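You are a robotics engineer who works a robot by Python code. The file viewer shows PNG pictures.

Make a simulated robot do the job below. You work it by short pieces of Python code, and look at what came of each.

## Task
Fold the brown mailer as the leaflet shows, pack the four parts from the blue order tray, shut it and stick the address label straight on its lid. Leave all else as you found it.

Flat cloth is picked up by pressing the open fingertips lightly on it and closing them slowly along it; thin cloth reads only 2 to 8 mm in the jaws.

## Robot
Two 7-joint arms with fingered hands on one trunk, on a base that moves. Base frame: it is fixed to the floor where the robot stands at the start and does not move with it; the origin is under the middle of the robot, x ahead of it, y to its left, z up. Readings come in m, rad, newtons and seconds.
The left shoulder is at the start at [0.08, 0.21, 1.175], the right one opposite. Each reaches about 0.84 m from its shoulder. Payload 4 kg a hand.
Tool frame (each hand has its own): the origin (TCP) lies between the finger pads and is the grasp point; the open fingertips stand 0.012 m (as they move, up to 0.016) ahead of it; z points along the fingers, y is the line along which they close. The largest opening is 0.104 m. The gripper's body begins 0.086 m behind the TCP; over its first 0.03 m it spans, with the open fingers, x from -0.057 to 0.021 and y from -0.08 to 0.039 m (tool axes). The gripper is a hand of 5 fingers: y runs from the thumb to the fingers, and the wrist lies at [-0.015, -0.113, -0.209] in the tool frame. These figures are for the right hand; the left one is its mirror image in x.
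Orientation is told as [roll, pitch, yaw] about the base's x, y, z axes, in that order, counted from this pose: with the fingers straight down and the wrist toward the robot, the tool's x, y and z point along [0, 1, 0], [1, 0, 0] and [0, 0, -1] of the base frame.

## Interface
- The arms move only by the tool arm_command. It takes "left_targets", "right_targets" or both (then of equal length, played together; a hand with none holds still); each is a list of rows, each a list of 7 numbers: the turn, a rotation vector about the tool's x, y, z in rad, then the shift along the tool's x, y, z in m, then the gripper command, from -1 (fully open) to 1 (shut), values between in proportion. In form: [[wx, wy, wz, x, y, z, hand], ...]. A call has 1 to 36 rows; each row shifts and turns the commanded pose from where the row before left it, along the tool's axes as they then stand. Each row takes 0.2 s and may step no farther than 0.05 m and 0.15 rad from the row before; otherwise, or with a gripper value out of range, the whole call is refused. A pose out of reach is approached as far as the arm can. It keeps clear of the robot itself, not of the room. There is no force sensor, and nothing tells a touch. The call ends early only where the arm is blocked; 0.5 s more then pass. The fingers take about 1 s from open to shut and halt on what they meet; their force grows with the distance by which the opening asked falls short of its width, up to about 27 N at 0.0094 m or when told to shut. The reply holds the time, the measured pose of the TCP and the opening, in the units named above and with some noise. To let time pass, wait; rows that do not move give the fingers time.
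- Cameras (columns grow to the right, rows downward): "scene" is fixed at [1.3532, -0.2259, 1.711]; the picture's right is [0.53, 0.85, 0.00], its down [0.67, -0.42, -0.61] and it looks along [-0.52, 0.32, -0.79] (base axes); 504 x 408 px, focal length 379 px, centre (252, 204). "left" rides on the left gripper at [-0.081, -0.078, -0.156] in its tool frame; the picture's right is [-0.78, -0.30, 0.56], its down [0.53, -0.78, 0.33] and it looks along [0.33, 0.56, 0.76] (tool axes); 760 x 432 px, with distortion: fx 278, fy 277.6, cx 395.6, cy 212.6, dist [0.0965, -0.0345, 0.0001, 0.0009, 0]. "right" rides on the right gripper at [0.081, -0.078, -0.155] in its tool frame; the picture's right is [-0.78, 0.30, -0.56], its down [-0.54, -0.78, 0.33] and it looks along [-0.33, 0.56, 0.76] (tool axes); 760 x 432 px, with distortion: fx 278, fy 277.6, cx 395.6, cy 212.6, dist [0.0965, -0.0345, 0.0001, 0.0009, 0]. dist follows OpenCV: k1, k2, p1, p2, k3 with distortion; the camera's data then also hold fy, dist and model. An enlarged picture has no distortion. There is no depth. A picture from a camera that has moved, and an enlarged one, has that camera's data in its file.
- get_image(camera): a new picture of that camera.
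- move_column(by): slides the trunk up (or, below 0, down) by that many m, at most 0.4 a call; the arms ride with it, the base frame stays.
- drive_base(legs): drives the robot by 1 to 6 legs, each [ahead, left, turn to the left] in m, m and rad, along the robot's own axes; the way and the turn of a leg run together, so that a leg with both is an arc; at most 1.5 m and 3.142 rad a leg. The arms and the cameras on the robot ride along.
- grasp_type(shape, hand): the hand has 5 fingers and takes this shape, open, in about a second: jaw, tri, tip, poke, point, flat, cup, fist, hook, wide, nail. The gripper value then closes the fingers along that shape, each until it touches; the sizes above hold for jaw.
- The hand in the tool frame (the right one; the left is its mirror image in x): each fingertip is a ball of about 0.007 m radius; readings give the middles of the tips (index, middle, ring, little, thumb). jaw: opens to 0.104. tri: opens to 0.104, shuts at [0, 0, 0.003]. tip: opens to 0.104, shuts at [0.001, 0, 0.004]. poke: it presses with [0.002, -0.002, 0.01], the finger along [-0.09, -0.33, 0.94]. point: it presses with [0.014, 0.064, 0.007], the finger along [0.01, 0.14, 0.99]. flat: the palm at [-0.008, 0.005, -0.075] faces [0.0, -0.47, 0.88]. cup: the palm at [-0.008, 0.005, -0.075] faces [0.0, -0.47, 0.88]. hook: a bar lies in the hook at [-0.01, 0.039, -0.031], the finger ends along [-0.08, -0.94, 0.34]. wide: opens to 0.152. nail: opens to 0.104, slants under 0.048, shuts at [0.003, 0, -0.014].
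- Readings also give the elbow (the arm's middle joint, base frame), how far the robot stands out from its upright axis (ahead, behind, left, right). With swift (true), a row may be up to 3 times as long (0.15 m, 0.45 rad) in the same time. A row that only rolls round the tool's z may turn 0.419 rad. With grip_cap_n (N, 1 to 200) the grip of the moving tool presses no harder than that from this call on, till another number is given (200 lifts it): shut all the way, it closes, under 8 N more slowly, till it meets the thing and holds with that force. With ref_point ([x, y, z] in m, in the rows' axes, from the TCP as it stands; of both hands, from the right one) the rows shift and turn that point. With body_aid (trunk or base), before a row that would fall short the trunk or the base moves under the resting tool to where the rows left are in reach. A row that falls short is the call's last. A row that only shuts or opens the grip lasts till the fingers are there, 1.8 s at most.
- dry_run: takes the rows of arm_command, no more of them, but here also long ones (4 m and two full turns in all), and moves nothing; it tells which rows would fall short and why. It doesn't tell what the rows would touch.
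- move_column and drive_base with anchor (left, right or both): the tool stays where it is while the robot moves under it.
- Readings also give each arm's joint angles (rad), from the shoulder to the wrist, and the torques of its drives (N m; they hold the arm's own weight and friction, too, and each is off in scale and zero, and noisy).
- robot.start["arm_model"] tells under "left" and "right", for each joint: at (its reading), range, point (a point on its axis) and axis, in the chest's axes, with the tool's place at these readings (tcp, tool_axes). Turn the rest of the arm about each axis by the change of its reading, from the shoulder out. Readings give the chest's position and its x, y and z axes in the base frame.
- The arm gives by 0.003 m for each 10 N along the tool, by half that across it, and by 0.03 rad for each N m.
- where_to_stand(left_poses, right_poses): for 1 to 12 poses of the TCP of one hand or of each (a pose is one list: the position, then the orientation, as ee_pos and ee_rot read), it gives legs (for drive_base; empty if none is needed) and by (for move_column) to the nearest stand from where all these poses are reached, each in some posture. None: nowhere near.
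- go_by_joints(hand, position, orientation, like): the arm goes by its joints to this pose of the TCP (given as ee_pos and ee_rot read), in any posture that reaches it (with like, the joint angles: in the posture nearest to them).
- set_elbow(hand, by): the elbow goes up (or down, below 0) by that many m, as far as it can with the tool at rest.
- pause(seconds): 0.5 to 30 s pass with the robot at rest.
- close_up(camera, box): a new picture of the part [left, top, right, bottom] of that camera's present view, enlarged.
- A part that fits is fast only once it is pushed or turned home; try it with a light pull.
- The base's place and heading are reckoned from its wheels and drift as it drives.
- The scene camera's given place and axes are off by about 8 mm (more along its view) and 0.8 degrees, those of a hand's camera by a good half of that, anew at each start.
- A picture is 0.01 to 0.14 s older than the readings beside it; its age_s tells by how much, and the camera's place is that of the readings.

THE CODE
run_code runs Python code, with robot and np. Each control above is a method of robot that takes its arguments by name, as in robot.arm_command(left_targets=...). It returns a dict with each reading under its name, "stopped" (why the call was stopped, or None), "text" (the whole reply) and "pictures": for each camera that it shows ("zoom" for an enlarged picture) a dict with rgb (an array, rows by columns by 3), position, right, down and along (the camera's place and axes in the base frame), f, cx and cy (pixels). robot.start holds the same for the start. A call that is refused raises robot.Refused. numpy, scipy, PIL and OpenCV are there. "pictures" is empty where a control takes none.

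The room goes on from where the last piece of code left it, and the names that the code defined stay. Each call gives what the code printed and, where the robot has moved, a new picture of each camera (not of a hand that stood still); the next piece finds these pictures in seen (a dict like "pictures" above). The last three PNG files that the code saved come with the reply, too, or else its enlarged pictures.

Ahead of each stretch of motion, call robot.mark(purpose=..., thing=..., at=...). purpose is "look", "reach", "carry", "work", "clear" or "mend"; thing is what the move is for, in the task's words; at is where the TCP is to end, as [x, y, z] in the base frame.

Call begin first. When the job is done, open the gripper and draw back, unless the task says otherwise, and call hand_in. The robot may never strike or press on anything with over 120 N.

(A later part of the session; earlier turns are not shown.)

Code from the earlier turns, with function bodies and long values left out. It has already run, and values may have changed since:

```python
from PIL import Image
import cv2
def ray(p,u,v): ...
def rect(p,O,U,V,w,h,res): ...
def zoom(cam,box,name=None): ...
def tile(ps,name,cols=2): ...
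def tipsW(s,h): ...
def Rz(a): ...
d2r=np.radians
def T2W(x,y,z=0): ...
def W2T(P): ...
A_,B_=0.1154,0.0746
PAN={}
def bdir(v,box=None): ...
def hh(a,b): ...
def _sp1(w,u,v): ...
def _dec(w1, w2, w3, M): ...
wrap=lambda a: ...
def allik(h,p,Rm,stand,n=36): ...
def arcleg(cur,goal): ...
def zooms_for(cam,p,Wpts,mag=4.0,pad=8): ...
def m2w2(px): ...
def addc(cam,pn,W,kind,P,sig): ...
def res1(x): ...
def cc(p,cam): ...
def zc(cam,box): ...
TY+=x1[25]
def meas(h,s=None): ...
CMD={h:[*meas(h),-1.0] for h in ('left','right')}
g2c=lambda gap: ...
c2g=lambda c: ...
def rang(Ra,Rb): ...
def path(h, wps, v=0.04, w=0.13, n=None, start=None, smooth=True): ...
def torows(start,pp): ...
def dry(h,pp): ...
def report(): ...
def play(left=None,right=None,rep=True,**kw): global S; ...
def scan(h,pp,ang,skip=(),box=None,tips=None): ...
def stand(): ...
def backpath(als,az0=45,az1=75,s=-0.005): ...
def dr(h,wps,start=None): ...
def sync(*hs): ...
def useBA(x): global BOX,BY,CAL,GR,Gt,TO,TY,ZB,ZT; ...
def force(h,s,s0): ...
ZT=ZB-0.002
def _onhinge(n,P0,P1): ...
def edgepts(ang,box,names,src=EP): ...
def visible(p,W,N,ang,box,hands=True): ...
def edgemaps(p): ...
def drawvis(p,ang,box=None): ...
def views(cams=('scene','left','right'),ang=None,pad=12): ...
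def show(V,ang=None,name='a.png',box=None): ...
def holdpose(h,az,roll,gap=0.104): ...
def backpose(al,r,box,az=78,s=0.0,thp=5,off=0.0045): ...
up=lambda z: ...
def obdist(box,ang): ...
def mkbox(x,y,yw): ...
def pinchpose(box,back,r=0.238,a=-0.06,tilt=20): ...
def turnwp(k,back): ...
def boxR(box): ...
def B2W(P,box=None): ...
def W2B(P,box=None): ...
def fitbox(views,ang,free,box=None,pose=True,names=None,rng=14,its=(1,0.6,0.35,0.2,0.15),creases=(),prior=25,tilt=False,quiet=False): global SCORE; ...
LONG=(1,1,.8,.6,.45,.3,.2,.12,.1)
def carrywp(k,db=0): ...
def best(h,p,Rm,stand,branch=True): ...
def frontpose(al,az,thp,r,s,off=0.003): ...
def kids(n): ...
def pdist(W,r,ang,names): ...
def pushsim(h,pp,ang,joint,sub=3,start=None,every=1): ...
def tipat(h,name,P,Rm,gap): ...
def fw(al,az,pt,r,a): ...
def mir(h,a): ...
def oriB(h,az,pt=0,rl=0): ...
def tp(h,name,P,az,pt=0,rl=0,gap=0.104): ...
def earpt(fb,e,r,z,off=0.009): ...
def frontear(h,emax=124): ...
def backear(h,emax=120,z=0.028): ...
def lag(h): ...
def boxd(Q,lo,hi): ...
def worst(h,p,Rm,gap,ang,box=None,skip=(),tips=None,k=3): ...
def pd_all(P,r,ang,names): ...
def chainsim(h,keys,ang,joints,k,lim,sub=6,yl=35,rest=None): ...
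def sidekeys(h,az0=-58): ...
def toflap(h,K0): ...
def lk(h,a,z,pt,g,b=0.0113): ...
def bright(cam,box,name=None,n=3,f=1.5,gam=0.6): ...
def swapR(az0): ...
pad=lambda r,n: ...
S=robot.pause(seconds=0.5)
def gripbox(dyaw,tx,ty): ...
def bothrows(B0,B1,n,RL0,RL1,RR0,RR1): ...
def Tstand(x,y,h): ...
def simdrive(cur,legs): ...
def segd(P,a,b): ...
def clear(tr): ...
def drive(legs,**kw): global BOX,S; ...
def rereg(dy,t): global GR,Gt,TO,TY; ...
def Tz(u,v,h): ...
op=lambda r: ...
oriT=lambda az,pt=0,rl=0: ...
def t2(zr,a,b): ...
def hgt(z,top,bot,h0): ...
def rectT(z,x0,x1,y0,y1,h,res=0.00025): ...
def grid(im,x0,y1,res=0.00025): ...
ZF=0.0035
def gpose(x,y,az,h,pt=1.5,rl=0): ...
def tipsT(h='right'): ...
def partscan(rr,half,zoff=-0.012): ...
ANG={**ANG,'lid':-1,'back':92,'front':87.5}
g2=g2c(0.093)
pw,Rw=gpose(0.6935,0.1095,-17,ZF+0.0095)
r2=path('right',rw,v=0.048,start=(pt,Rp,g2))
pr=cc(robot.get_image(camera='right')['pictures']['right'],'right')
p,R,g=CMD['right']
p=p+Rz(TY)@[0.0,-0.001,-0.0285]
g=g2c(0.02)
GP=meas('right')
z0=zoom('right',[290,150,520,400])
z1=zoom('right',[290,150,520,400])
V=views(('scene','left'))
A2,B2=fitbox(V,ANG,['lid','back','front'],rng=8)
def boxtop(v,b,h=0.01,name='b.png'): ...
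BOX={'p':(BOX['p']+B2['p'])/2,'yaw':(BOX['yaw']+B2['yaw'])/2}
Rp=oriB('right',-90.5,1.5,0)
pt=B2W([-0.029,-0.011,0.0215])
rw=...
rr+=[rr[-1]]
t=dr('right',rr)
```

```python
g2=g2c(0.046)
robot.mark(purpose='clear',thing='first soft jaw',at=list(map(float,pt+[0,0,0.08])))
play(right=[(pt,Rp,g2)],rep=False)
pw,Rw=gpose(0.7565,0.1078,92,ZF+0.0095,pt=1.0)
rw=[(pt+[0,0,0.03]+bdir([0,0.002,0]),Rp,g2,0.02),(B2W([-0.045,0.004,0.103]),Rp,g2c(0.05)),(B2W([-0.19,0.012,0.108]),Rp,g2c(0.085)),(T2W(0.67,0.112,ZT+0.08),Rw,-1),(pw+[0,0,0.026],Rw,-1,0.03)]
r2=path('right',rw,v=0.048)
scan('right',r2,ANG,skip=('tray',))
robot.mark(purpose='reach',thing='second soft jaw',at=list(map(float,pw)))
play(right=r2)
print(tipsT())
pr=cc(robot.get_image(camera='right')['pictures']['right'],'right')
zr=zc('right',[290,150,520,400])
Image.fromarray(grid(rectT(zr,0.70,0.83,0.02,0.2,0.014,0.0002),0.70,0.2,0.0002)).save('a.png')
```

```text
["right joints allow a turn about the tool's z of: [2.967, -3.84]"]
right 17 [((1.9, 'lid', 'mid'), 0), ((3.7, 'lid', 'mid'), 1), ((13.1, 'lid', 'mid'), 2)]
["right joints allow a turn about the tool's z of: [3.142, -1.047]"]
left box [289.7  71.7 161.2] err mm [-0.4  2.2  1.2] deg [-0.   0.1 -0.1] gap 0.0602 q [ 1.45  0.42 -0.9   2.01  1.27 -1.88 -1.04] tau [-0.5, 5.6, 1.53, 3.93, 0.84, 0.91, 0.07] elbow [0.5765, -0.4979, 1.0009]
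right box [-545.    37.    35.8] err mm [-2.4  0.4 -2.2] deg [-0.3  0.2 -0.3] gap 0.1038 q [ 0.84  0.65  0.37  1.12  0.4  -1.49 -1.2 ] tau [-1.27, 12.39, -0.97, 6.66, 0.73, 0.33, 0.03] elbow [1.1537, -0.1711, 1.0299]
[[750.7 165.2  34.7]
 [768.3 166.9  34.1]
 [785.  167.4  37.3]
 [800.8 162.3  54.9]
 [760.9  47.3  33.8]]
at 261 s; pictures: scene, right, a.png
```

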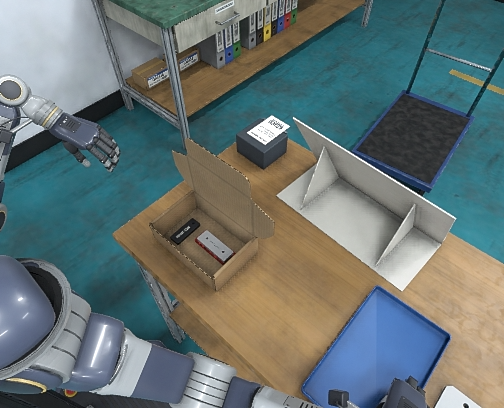

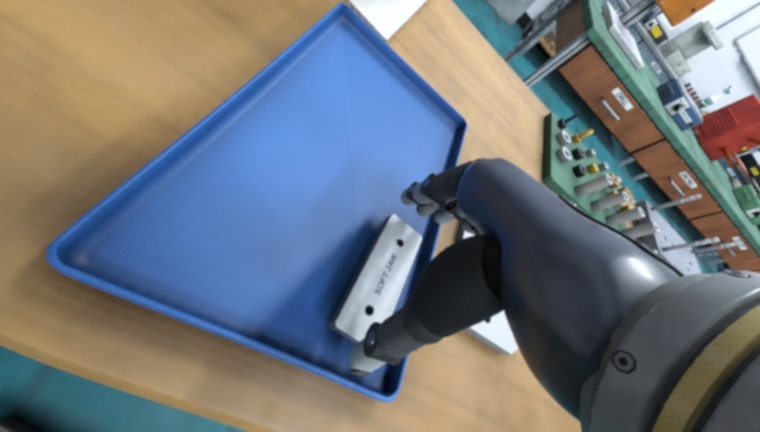

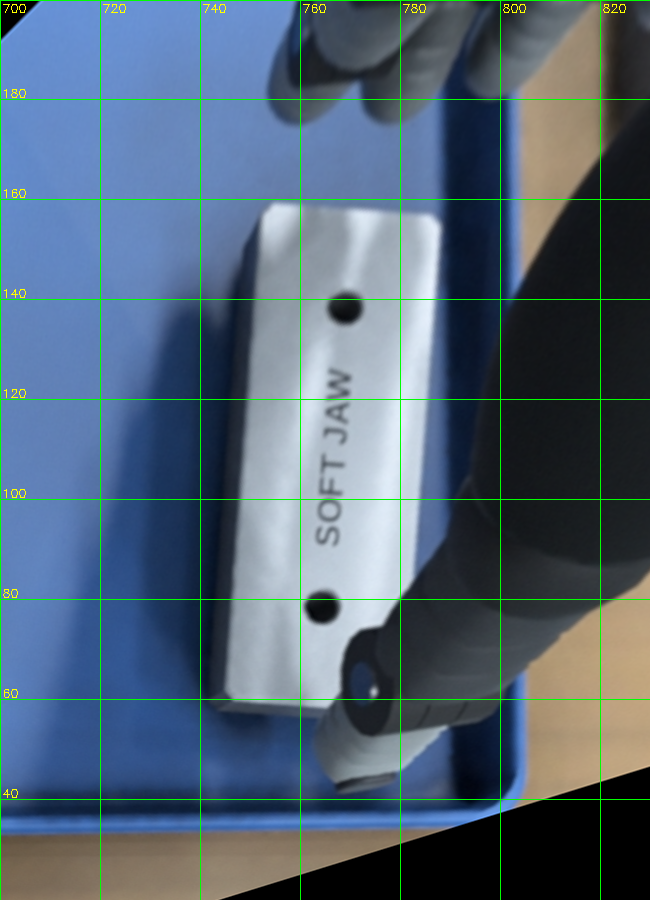

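```python
p,R,g=CMD['right']
p=p+Rz(TY)@[0.0,0.0012,-0.0265]
rr=path('right',[(p+[0,0,0.010],R,g,0.008),(p,R,g,0.006)])
play(right=rr,rep=False);print(tipsT())
g=g2c(0.085)
play(right=[(p,R,g)],rep=False)
print(S['right_finger_gap'],tipsT());GP=meas('right');print(W2T(GP[0])-[0,0,ZT])
z0=zoom('right',[290,150,520,400])
robot.mark(purpose='carry',thing='second soft jaw',at=list(map(float,B2W([-0.017,0.036,0.012]))))
play(right=path('right',[(p+[0,0,0.034]+Rz(TY)@[-0.003,0.002,0],R,g)],n=4))
print(S['right_finger_gap'],tipsT())
z1=zoom('right',[290,150,520,400])
tile([z0['rgb'],z1['rgb']],'a.png',2)
V=views(('scene','left'))
A2,B2=fitbox(V,ANG,['lid','back','front'],rng=8)
boxtop(V[0],B2)
```

```text
["right joints allow a turn about the tool's z of: [2.967, -0.873]"]
[[750.1 167.   10.2]
 [767.8 168.7   9.6]
 [784.5 169.   12.9]
 [800.2 163.8  30.5]
 [760.   49.1   8.4]]
["right joints allow a turn about the tool's z of: [2.967, -0.873]"]
0.0932 [[751.3 161.2   7.3]
 [768.2 165.4   9.6]
 [785.3 163.2  13.2]
 [800.  159.1  27.4]
 [760.3  52.7   7.8]]
[0.7587 0.1098 0.0117]
["right joints allow a turn about the tool's z of: [3.142, -1.047]"]
left box [289.5  73.1 161. ] err mm [-0.6  3.7  1. ] deg [-0.   0.1 -0.1] gap 0.0602 q [ 1.45  0.42 -0.9   2.01  1.27 -1.88 -1.04] tau [-0.72, 5.54, 0.77, 3.59, 0.94, 0.88, 0.0] elbow [0.5765, -0.4979, 1.0009]
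right box [-541.    34.6   42.3] err mm [-1.3  1.3 -3.2] deg [-0.2  0.1  0.1] gap 0.0956 q [ 0.83  0.65  0.36  1.14  0.4  -1.51 -1.19] tau [-0.19, 13.69, -0.99, 6.65, 0.93, 0.29, -0.07] elbow [1.1523, -0.1702, 1.0296]
0.0956 [[745.8 149.5  36.8]
 [765.5 170.8  41.2]
 [780.9 163.4  44.4]
 [796.  161.4  60. ]
 [755.2  63.9  39.1]]
dpose mm [-0.2  0.5] dyaw 0.32  {'lid': 0.4, 'back': 90.8, 'front': 90.1} score 0.68 497
at 264 s; pictures: scene, right, a.png, b.png
```

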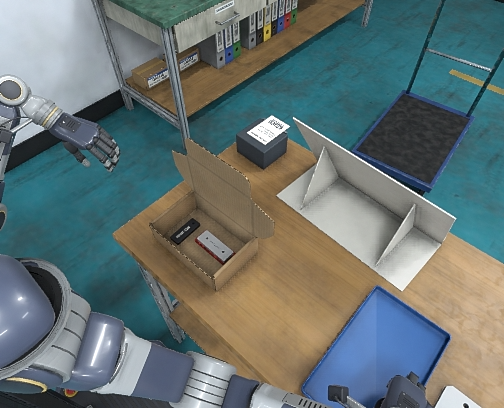

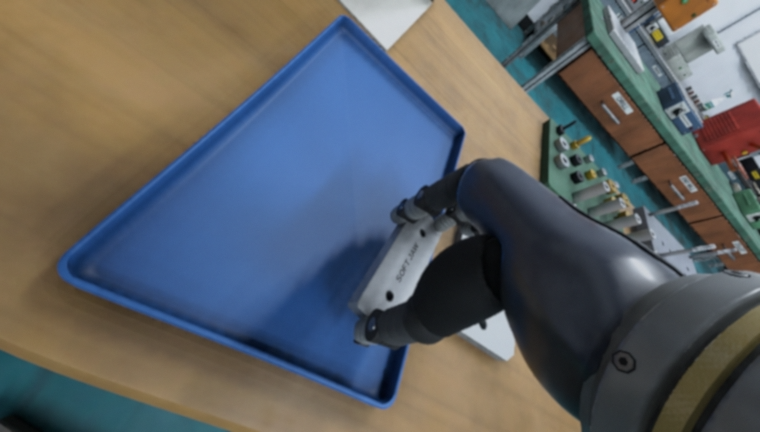

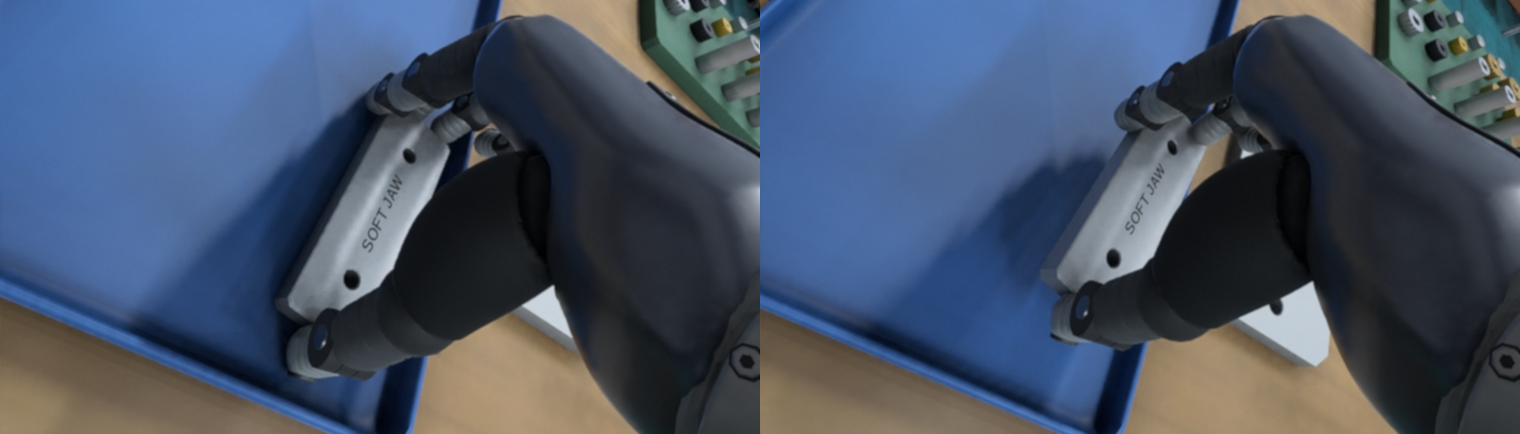

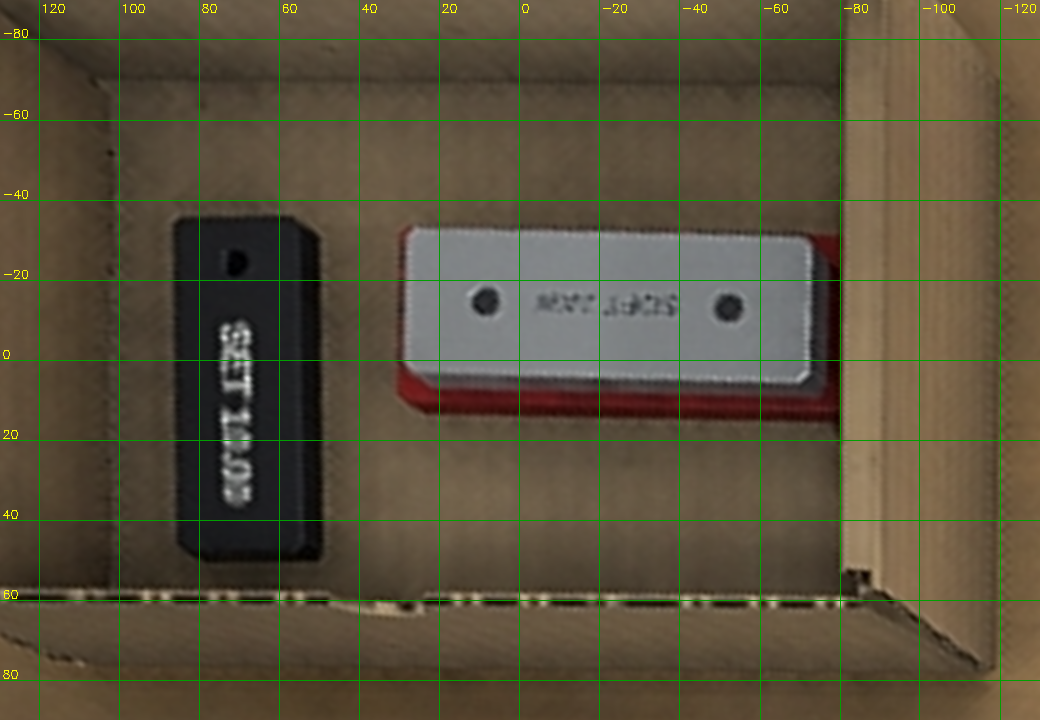

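```python
z=cc(z1,'right');pm,Rm=meas('right')
def intool(z,uv,zt_,pm=pm,Rm=Rm):
    d=ray(z,*uv)@Rm;o=(np.array(z['position'])-pm)@Rm;return o+d*(zt_-o[2])/d[2]
h1,h2=intool(z,(413,147),0.0),intool(z,(353,258),0.0);print(h1,h2,np.linalg.norm(h1-h2))
c=(h1+h2)/2;c[2]=0;ang=np.degrees(np.arctan2(-(h1-h2)[0],(h1-h2)[1]));print(c,ang)
Rp=oriB('right',ang,1.0,0)
pt=B2W([-0.016,0.0345,0.0])-Rp@c;pt[2]=BOX['p'][2]+0.011
print(W2B(pt))
p,R,g=CMD['right']
rw=[(T2W(0.72,0.115,ZT+0.07),oriT(98,1.0),g,0.025),(B2W([-0.2,0.03,0.108]),oriB('right',ang-14,1.0),g),(pt+[0,0,0.093]+bdir([-0.02,-0.008,0]),Rp,g,0.03),(pt+[0,0,0.055]+bdir([0,-0.002,0]),Rp,g,0.02),(pt+[0,0,0.025],Rp,g,0.015)]
rr=path('right',rw,v=0.036,w=0.10)
scan('right',[(a,b,-1) for a,b,c_ in rr],ANG,tips=S['right_fingertips']);partscan(rr,(0.026,0.057),-0.016)
t=dr('right',rr);print(t);assert 'every row' in t
play(right=rr)
zoom('right',[250,120,520,400],'a.png');zoom('left',[390,50,500,170],'b.png');
```

```text
[-0.015   0.0347  0.    ] [-0.0036 -0.0221 -0.    ] 0.05791615422545228
[-0.0093  0.0063  0.    ] 11.31351562880583
[-0.024   0.0424  0.011 ]
right 25 [((7.6, 'front', 'idx'), 24), ((9.4, 'front', 'idx'), 23), ((12.1, 'front', 'idx'), 22)]
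part [(-0.7, 'front', 22), (0.9, 'front', 24), (1.3, 'front', 23)]
every row is in reach
["right joints allow a turn about the tool's z of: [3.665, -2.443]"]
left box [290.2  72.7 160.7] err mm [0.1 3.2 0.7] deg [-0.   0.1 -0.1] gap 0.0602 q [ 1.45  0.42 -0.9   2.01  1.27 -1.88 -1.04] tau [-0.81, 5.57, 1.26, 3.72, 0.91, 0.89, 0.03] elbow [0.5765, -0.4994, 1.0009]
right box [-24.6  41.   35.9] err mm [-0.7 -1.5 -0.1] deg [-0.3  0.3 -0. ] gap 0.0957 q [ 0.62  0.51 -1.02  1.52  1.1  -1.61 -1.27] tau [-0.63, 8.18, 2.38, 6.56, 0.94, 0.18, 0.0] elbow [1.1339, -0.1916, 1.0133]
at 270 s; pictures: scene, right, a.png, b.png
```

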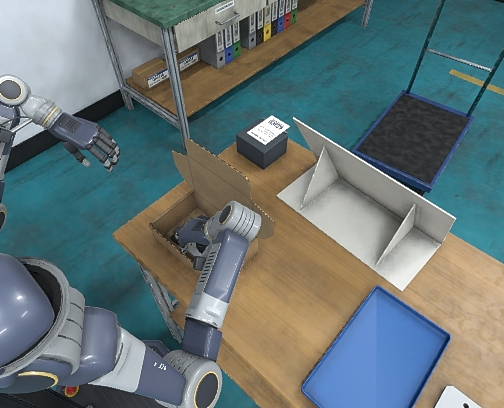

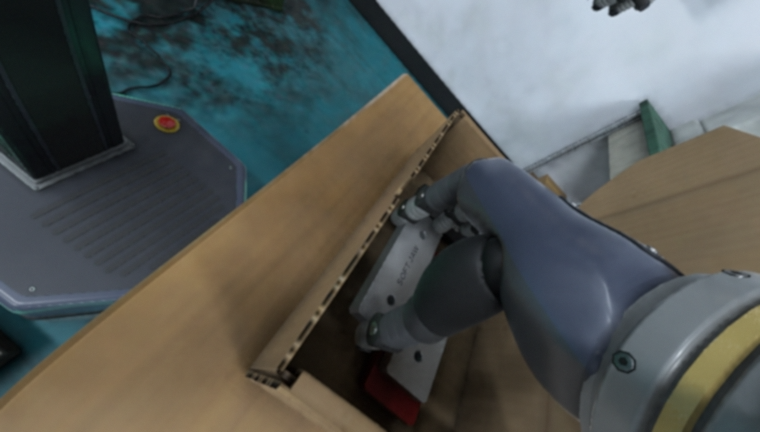

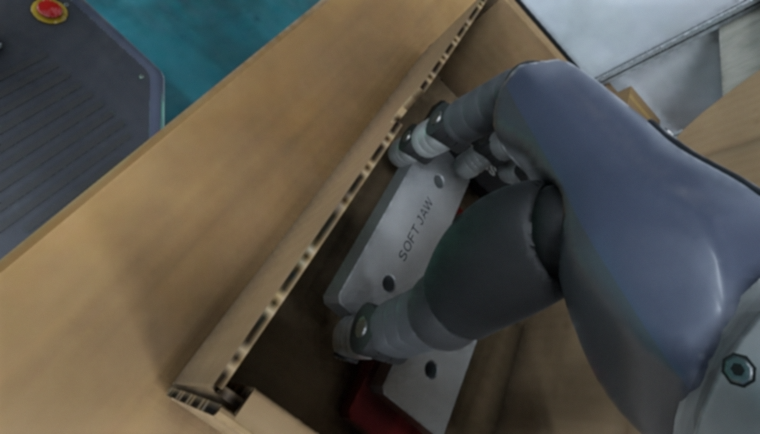

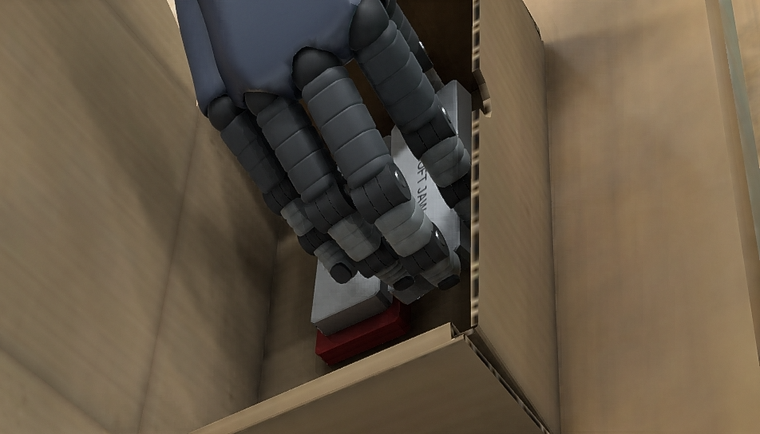

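```python
pt=pt+bdir([0,0.001,0])+[0,0,0.001]
rr=path('right',[(pt+[0,0,0.008],Rp,g,0.009),(pt,Rp,g,0.005)]);rr+=[rr[-1]]
play(right=rr);print(np.array([W2B(np.array(t)) for t in tipsW(S,'right')]).round(4))
z0=zoom('right',[250,120,520,400]);z1=zoom('left',[390,50,500,170])
tile([z0['rgb'],z1['rgb']],'a.png',2)
```

```text
["right joints allow a turn about the tool's z of: [3.665, -2.269]"]
left box [290.   73.3 160.7] err mm [-0.1  3.8  0.7] deg [-0.   0.1 -0.1] gap 0.0602 q [ 1.45  0.42 -0.9   2.01  1.27 -1.88 -1.04] tau [-0.68, 5.86, 1.49, 3.59, 0.92, 0.97, 0.03] elbow [0.5765, -0.4994, 1.0009]
right box [-24.3  42.   15. ] err mm [-0.4 -1.4  3. ] deg [-0.3  1.   0.1] gap 0.0946 q [ 0.63  0.48 -1.03  1.48  1.08 -1.57 -1.34] tau [-0.31, 6.14, 1.19, 4.1, -0.19, 0.19, 0.0] elbow [1.1302, -0.2026, 1.0122]
[[ 0.0121  0.0548  0.0081]
 [ 0.0356  0.0434  0.0132]
 [ 0.03    0.0252  0.017 ]
 [ 0.0329  0.0098  0.0331]
 [-0.0716  0.0312  0.0097]]
at 271 s; pictures: scene, right, a.png
```

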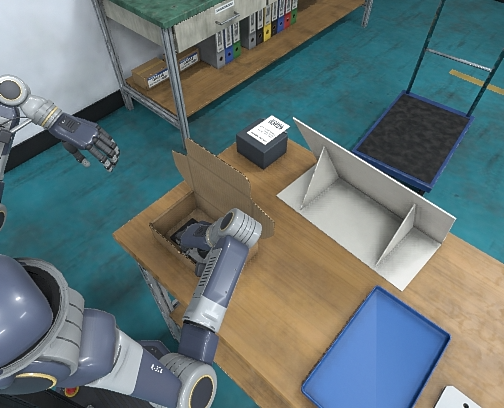

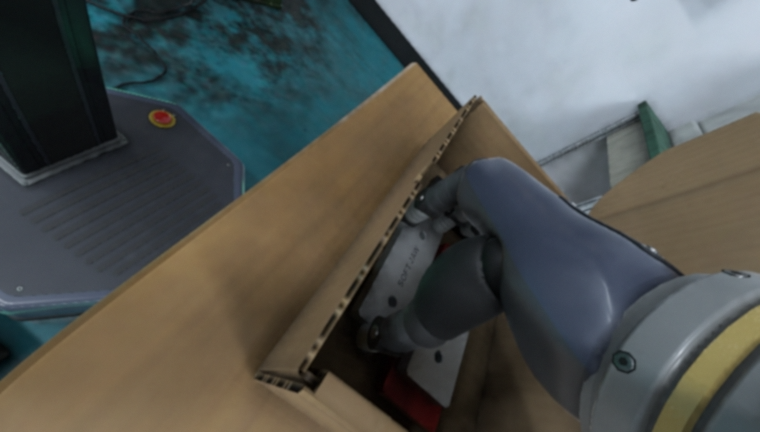

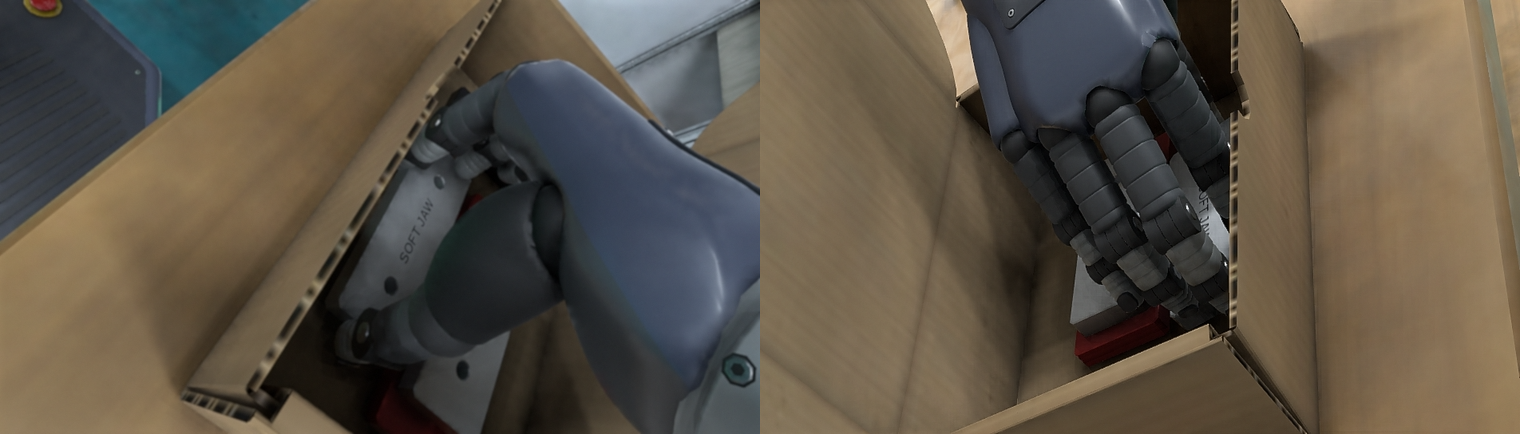

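```python
print(PAN['lid'],PAN['dustM'],PAN['tuck'],PAN['back'])
def lidframe(phi,ang=None):
    bk=d2r((ang or ANG)['back']);o=np.array([0,-B_+0.070*-np.cos(bk),0.070*np.sin(bk)]);f=d2r(phi)
    return o,np.array([0,np.cos(f),-np.sin(f)]),np.array([0,np.sin(f),np.cos(f)])
def mirpose(h,P,M):
    if h=='left':
        F=np.diag([-1,1,1]);P=F@P;M=F@M@F
    return B2W(P),boxR(BOX)@M
def dustpose(h,th,psi,phi=0,phih=None,r=0.045,hh_=0.095,rho=52,back=0.0,out=0.0):
    phih=phi if phih is None else phih
    o,n,u=lidframe(phi);a=np.array([1.,0,0]);t=d2r(th)
    P=o-a*(0.105+r*np.cos(t))+n*r*np.sin(t)+u*hh_
    _,n,u=lidframe(phih);ps,ro=d2r(psi),d2r(rho)
    y=-n*np.cos(ps)-a*np.sin(ps);z=(a*np.cos(ps)-n*np.sin(ps))*np.sin(ro)-u*np.cos(ro);x=np.cross(y,z)
    return mirpose(h,P-z*(0.003+back)+y*out,np.c_[x,y,z])
DK=[(0,0,0,0),(20,28,0,0),(45,48,0,0),(70,57,0,0),(93,60,0,0),(93,60,18,10),(93,60,36,20)]
x,y,hd,zc_=stand()
for dz in (0,0.08,0.16):
    print('dz',dz)
    for h in ('right','left'):
        print(h,[best(h,*dustpose(h,*k),(x,y,hd,zc_+dz))[:2] for k in DK])
for k in DK:
    A={**ANG,'back':90,'lid':k[2],'dustM':k[0],'dustP':k[0]}
    L,Rr=dustpose('left',*k),dustpose('right',*k)
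    print(k,worst('right',*Rr,0.004,A,skip=('dustM',),k=2),hh((*L,0.004),(*Rr,0.004)),W2B(Rr[0]+Rr[1]@[-0.015,-0.113,-0.209]).round(3))
print(W2B(np.array(S['chest position'])))
```

```text
('back', (0, -0.1452), (-1, 0), [(-0.105, -0.1452), (0.105, -0.1452), (0.105, -0.29069999999999996), (-0.105, -0.29069999999999996)]) ('lid', (-0.105, 0), (0, 1), [(-0.105, -0.1482), (-0.114, -0.1502), (-0.128, -0.1572), (-0.141, -0.1692), (-0.155, -0.18819999999999998), (-0.167, -0.2092), (-0.167, -0.2622), (-0.105, -0.2832)]) ('lid', (0, -0.29069999999999996), (-1, 0), [(-0.1, -0.29069999999999996), (0.1, -0.29069999999999996), (0.1, -0.33569999999999994), (0.094, -0.34969999999999996), (0.079, -0.35529999999999995), (-0.079, -0.35529999999999995), (-0.094, -0.34969999999999996), (-0.1, -0.33569999999999994)]) ('base', (0, -0.0746), (-1, 0), [(-0.1126, -0.0746), (0.1126, -0.0746), (0.1126, -0.1452), (-0.1126, -0.1452)])
dz 0
right [(0.392, 0.75), (0.294, 0.83), (0.246, 1.02), (0.239, 0.98), (0.244, 0.93), (0.254, 0.74), (0.297, 0.34)]
left [(0.349, 0.79), (0.267, 0.98), (0.25, 0.98), (0.262, 0.88), (0.277, 0.83), (0.288, 0.75), (0.328, 0.27)]
dz 0.08
right [(0.428, 0.77), (0.34, 1.05), (0.3, 0.89), (0.294, 0.86), (0.298, 0.88), (0.321, 0.64), (0.37, 0.4)]
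left [(0.389, 0.83), (0.318, 0.98), (0.303, 0.91), (0.313, 0.92), (0.326, 0.85), (0.349, 0.47), (0.396, 0.21)]
dz 0.16
right [(0.474, 0.85), (0.397, 1.06), (0.364, 0.88), (0.359, 0.84), (0.362, 0.85), (0.393, 0.48), (0.446, 0.47)]
left [(0.44, 0.94), (0.378, 0.96), (0.366, 0.89), (0.375, 0.8), (0.385, 0.71), (0.416, 0.25), (0.468, 0.35)]
(0, 0, 0, 0) [(33.4, 'lid', 'idxtip'), (57.8, 'tuck', 'idxtip')] (np.float64(277.8), 'idxtip', 'idxtip') [-0.326  0.041  0.284]
(20, 28, 0, 0) [(35.6, 'lid', 'idxtip'), (59.4, 'tuck', 'idxtip')] (np.float64(271.8), 'thtip', 'thtip') [-0.25   0.126  0.284]
(45, 48, 0, 0) [(35.8, 'lid', 'idxtip'), (58.9, 'tuck', 'idxtip')] (np.float64(203.5), 'cam', 'cam') [-0.171  0.166  0.284]
(70, 57, 0, 0) [(33.9, 'lid', 'idxtip'), (56.6, 'tuck', 'idxtip')] (np.float64(123.3), 'wrist', 'wrist') [-0.122  0.18   0.284]
(93, 60, 0, 0) [(31.5, 'lid', 'idxtip'), (51.9, 'tuck', 'idx')] (np.float64(65.9), 'wrist', 'wrist') [-0.093  0.182  0.284]
(93, 60, 18, 10) [(31.0, 'lid', 'idxtip'), (39.7, 'rimM', 'littip')] (np.float64(65.9), 'wrist', 'wrist') [-0.093  0.227  0.227]
(93, 60, 36, 20) [(12.8, 'rimM', 'littip'), (12.8, 'sideM', 'littip')] (np.float64(65.9), 'wrist', 'wrist') [-0.093  0.257  0.16 ]
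[0.0494 0.4384 0.4273]
at 271 s; pictures: none, as the robot has not moved
```

```python
p,R,g=CMD['right']
def appr(h): return [(*dustpose(h,0,0,back=0.075),g2c(0.05)),(*dustpose(h,0,0),g2c(0.04))]
upR=[(p+[0,0,0.09],R,-1),(B2W([-0.17,0.03,0.16]),oriB('right',-40,10,-25),g2c(0.06))]
for h,pre in (('right',upR),('left',[])):
    w=pre+appr(h)+[(*dustpose(h,*k),1.0) for k in DK[1:]]
    print(h,dr(h,w))
print(S['trunk travel left (down, up)'])
```

```text
right every row is in reach
left every row is in reach
[-0.655, 0.185]
at 271 s; pictures: scene
```

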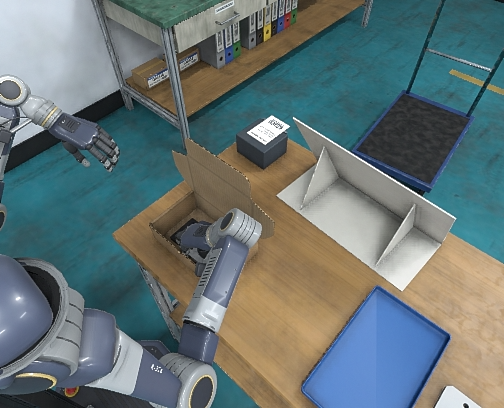

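```python
def tuckpt(phi,tau,r,off=0.0085):
    o,n,u=lidframe(phi);g=d2r(phi+tau)
    return o+u*0.1455+r*np.array([0,np.sin(g),np.cos(g)])+off*np.array([0,-np.cos(g),np.sin(g)])
def tuckpose(phi,tau,r,a=0.0,az=-80,pt=15,off=0.0085,gap=0.104):
    return tp('right','midtip',tuckpt(phi,tau,r,off)+[a,0,0],az,pt,0,gap)
def lidpose(phi,h=0.115,a=0.065,off=0.0085,az=-15,pt=30,rl=0,gap=0.03):
    o,n,u=lidframe(phi);P=o+u*h-n*off
    return tp('left','idxtip',P+[-a,0,0],az,pt,rl,gap)
TK=[(36,0,0.052),(36,50,0.052),(36,100,0.05),(50,104,0.045),(66,102,0.036)]
x,y,hd,zc_=stand()
for d in (0.06,0.10):
  for dz in (0.05,0.12,0.18):
    stn=(x-d*np.cos(hd),y-d*np.sin(hd),hd,zc_+dz);print('d',d,'dz',dz)
    for h in ('right','left'): print(' dust',h,[best(h,*dustpose(h,*k),stn)[:2] for k in DK])
    print(' tuck',[best('right',*tuckpose(*k)[:2],stn)[:2] for k in TK])
    print(' lid',[best('left',*lidpose(f)[:2],stn)[:2] for f in (36,60,90)])
for k in TK:
    A={**ANG,'back':90,'lid':k[0],'tuck':k[1],'dustM':90,'dustP':90};Rr=tuckpose(*k)
    print(k,worst('right',*Rr[:2],0.104,A,k=3),hh((*dustpose('left',*DK[-1]),0.004),(*Rr[:2],0.104)),hh((*lidpose(k[0])[:2],0.03),(*Rr[:2],0.104)))
print(clear(simdrive((x,y,hd),[[-0.10,0,0]])))
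```

```text
d 0.06 dz 0.05
 dust right [(0.462, 0.94), (0.369, 1.06), (0.324, 0.63), (0.316, 0.99), (0.319, 0.86), (0.327, 0.89), (0.365, 0.45)]
 dust left [(0.423, 1.0), (0.345, 1.17), (0.325, 0.79), (0.332, 0.9), (0.344, 0.8), (0.353, 0.74), (0.39, 0.18)]
 tuck [(0.223, 0.68), (0.219, 0.81), (0.25, 0.88), (0.264, 0.86), (0.282, 0.81)]
 lid [(0.432, 0.97), (0.418, 0.89), (0.436, 0.81)]
d 0.06 dz 0.12
 dust right [(0.496, 1.0), (0.41, 1.22), (0.37, 1.08), (0.363, 1.04), (0.366, 1.03), (0.383, 0.78), (0.428, 0.51)]
 dust left [(0.459, 1.1), (0.389, 1.17), (0.371, 1.08), (0.377, 0.91), (0.387, 0.72), (0.406, 0.4), (0.449, 0.3)]
 tuck [(0.257, 0.9), (0.263, 0.87), (0.3, 0.86), (0.318, 0.82), (0.34, 0.79)]
 lid [(0.467, 1.01), (0.46, 0.91), (0.484, 0.91)]
d 0.06 dz 0.18
 dust right [(0.53, 1.06), (0.451, 1.26), (0.415, 1.08), (0.409, 1.05), (0.411, 0.97), (0.435, 0.59), (0.482, 0.42)]
 dust left [(0.496, 1.16), (0.432, 0.64), (0.416, 1.02), (0.422, 0.77), (0.431, 0.68), (0.455, 0.32), (0.502, 0.37)]
 tuck [(0.296, 0.93), (0.308, 0.83), (0.348, 0.85), (0.369, 0.83), (0.392, 0.82)]
 lid [(0.503, 0.99), (0.501, 0.99), (0.53, 0.97)]
d 0.1 dz 0.05
 dust right [(0.497, 1.03), (0.402, 1.1), (0.357, 1.2), (0.348, 1.12), (0.35, 1.06), (0.353, 1.02), (0.385, 0.61)]
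 dust left [(0.458, 1.11), (0.379, 1.2), (0.356, 1.12), (0.362, 0.95), (0.372, 0.87), (0.376, 0.75), (0.408, 0.25)]
 tuck [(0.255, 0.67), (0.247, 0.81), (0.276, 0.93), (0.287, 0.99), (0.303, 0.92)]
 lid [(0.467, 1.01), (0.452, 1.01), (0.467, 0.99)]
d 0.1 dz 0.12
 dust right [(0.528, 1.1), (0.44, 1.25), (0.399, 1.22), (0.391, 0.86), (0.393, 1.05), (0.405, 0.81), (0.445, 0.42)]
 dust left [(0.492, 1.19), (0.419, 1.3), (0.399, 1.18), (0.404, 0.86), (0.413, 0.81), (0.426, 0.46), (0.465, 0.33)]
 tuck [(0.285, 0.81), (0.286, 0.99), (0.322, 0.99), (0.337, 0.93), (0.357, 0.9)]
 lid [(0.501, 1.0), (0.491, 1.01), (0.512, 0.99)]
d 0.1 dz 0.18
 dust right [(0.56, 1.11), (0.478, 1.35), (0.441, 1.23), (0.434, 1.13), (0.436, 0.93), (0.454, 0.38), (0.498, 0.38)]
 dust left [(0.527, 1.24), (0.459, 1.31), (0.441, 1.09), (0.445, 0.73), (0.454, 0.63), (0.473, 0.36), (0.516, 0.33)]
 tuck [(0.321, 1.06), (0.329, 0.94), (0.367, 0.97), (0.385, 0.93), (0.407, 0.92)]
 lid [(0.535, 0.97), (0.529, 0.97), (0.555, 0.95)]
(36, 0, 0.052) [(-4.1, 'tuck', 'idxtip'), (45.3, 'lid', 'midtip'), (100.3, 'dustP', 'idxtip')] (np.float64(48.2), 'cam', 'th') (np.float64(58.5), 'idx', 'idxtip')
(36, 50, 0.052) [(-0.3, 'tuck', 'midtip'), (45.2, 'lid', 'ringtip'), (93.2, 'dustM', 'littip')] (np.float64(35.8), 'cam', 'th') (np.float64(75.6), 'idx', 'idxtip')
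(36, 100, 0.05) [(1.8, 'tuck', 'midtip'), (35.0, 'lid', 'ring'), (73.7, 'dustM', 'littip')] (np.float64(31.5), 'cam', 'cam') (np.float64(70.6), 'idxtip', 'idxtip')
(50, 104, 0.045) [(1.6, 'tuck', 'ringtip'), (24.7, 'lid', 'ring'), (50.1, 'front', 'idxtip')] (np.float64(15.3), 'wrist', 'cam') (np.float64(65.9), 'idxtip', 'idxtip')
(66, 102, 0.036) [(0.8, 'tuck', 'ringtip'), (13.1, 'lid', 'ring'), (18.0, 'front', 'midtip')] (np.float64(-11.5), 'wrist', 'cam') (np.float64(60.5), 'idxtip', 'idx')
{'side': np.float64(0.047), 'end': np.float64(0.067), 'pallet': np.float64(0.05), 'cable': np.float64(0.055)}
at 271 s; pictures: none, as the robot has not moved
```

```python
p,R,g=CMD['right']
robot.mark(purpose='clear',thing='second soft jaw',at=list(map(float,p+[0,0,0.10])))
p2=p+bdir([0.003,0.0005,0])+[0,0,0.003]
play(right=[(p+[0,0,0.002],R,-1),(p2,R,-1),(p2+[0,0,0.015],R,-1)],rep=False)
print(np.array([W2B(np.array(t)) for t in tipsW(S,'right')]).round(4))
z0=zoom('right',[250,120,520,400]);z1=zoom('left',[390,50,500,170])
tile([z0['rgb'],z1['rgb']],'a.png',2)
```

```text
["right joints allow a turn about the tool's z of: [3.665, -2.443]"]
[[ 0.02    0.0583  0.0234]
 [ 0.0394  0.0451  0.0275]
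 [ 0.0425  0.0279  0.0307]
 [ 0.0421  0.0134  0.0503]
 [-0.0774  0.0327  0.0262]]
at 272 s; pictures: scene, right, a.png
```

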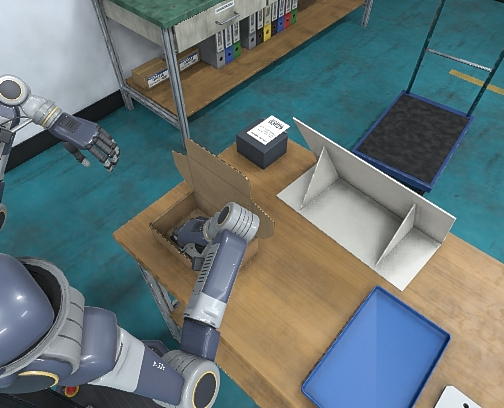

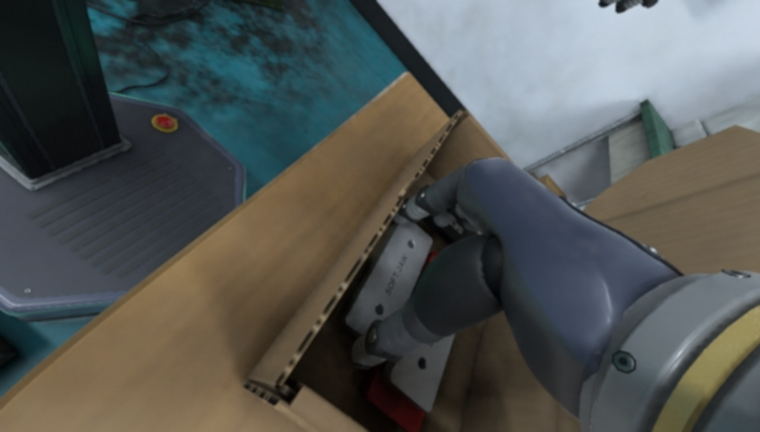

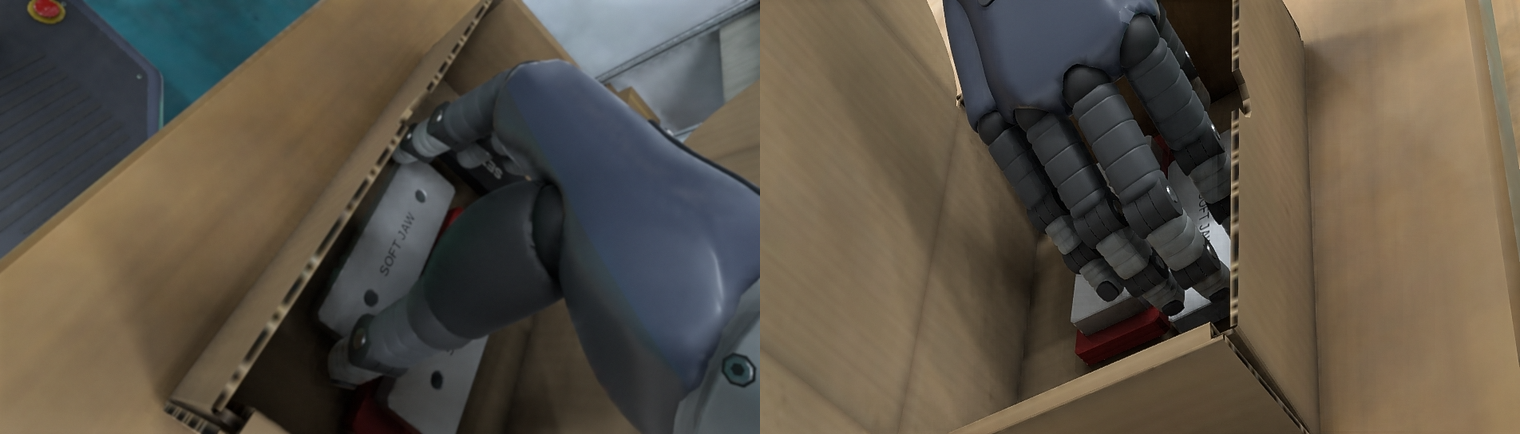

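```python
zc0=S['chest position'][2]
S=robot.move_column(by=0.10)
for h in CMD: CMD[h][0]=CMD[h][0]+[0,0,0.10]
print(S['chest position'][2]-zc0);report()
V=views();A2,B2=fitbox(V,ANG,['lid','back','front'],rng=6)
pr=V[2]
boxtop(zc('right',[200,120,560,432]),B2,name='c.png')
assert W2B(meas('right')[0])[2]>0.1
drive([[-0.09,0,0]])
sync('left','right');report()
V=views();A2,B2=fitbox(V,ANG,['lid','back','front'],rng=10,its=LONG)
show(V,A2,box=B2);boxtop(V[0],B2)
```

```text
0.09949999999999992
left box [289.2  71.1 258.8] err mm [-1.   1.7 -1.2] deg [-0.   0.1 -0.1] gap 0.0602 q [ 1.47  0.43 -0.92  2.01  1.28 -1.87 -1.04] tau [-1.02, 5.63, 1.47, 4.08, 1.0, 0.9, 0.13] elbow [0.5751, -0.5024, 1.1029]
right box [-20.7  44.  128.7] err mm [ 0.3  0.1 -1.3] deg [-0.3  0.3 -0. ] gap 0.103 q [ 0.61  0.5  -1.03  1.51  1.09 -1.59 -1.28] tau [-0.96, 8.0, 2.37, 6.26, 0.9, 0.05, 0.02] elbow [1.1299, -0.196, 1.1125]
dpose mm [-0.3 -0.1] dyaw 0.37  {'lid': 0.1, 'back': 91.2, 'front': 89.5} score 0.68 487
None []
left box [294.7 163.  260.3] err mm [0. 0. 0.] deg [0. 0. 0.] gap 0.0602 q [ 1.47  0.43 -0.92  2.01  1.28 -1.87 -1.04] tau [-0.57, 5.83, 0.9, 3.17, 0.82, 0.97, 0.05] elbow [0.6029, -0.5884, 1.1032]
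right box [-16.3 136.6 129.7] err mm [0. 0. 0.] deg [0. 0. 0.] gap 0.103 q [ 0.61  0.5  -1.03  1.51  1.09 -1.59 -1.28] tau [-0.97, 8.05, 2.32, 5.88, 0.83, 0.25, -0.08] elbow [1.1623, -0.2797, 1.1139]
dpose mm [ 1.4 -0.9] dyaw 0.33  {'lid': -0.1, 'back': 91.4, 'front': 88.8} score 0.8 337
at 276 s; pictures: scene, right, left, c.png, a.png, b.png
```

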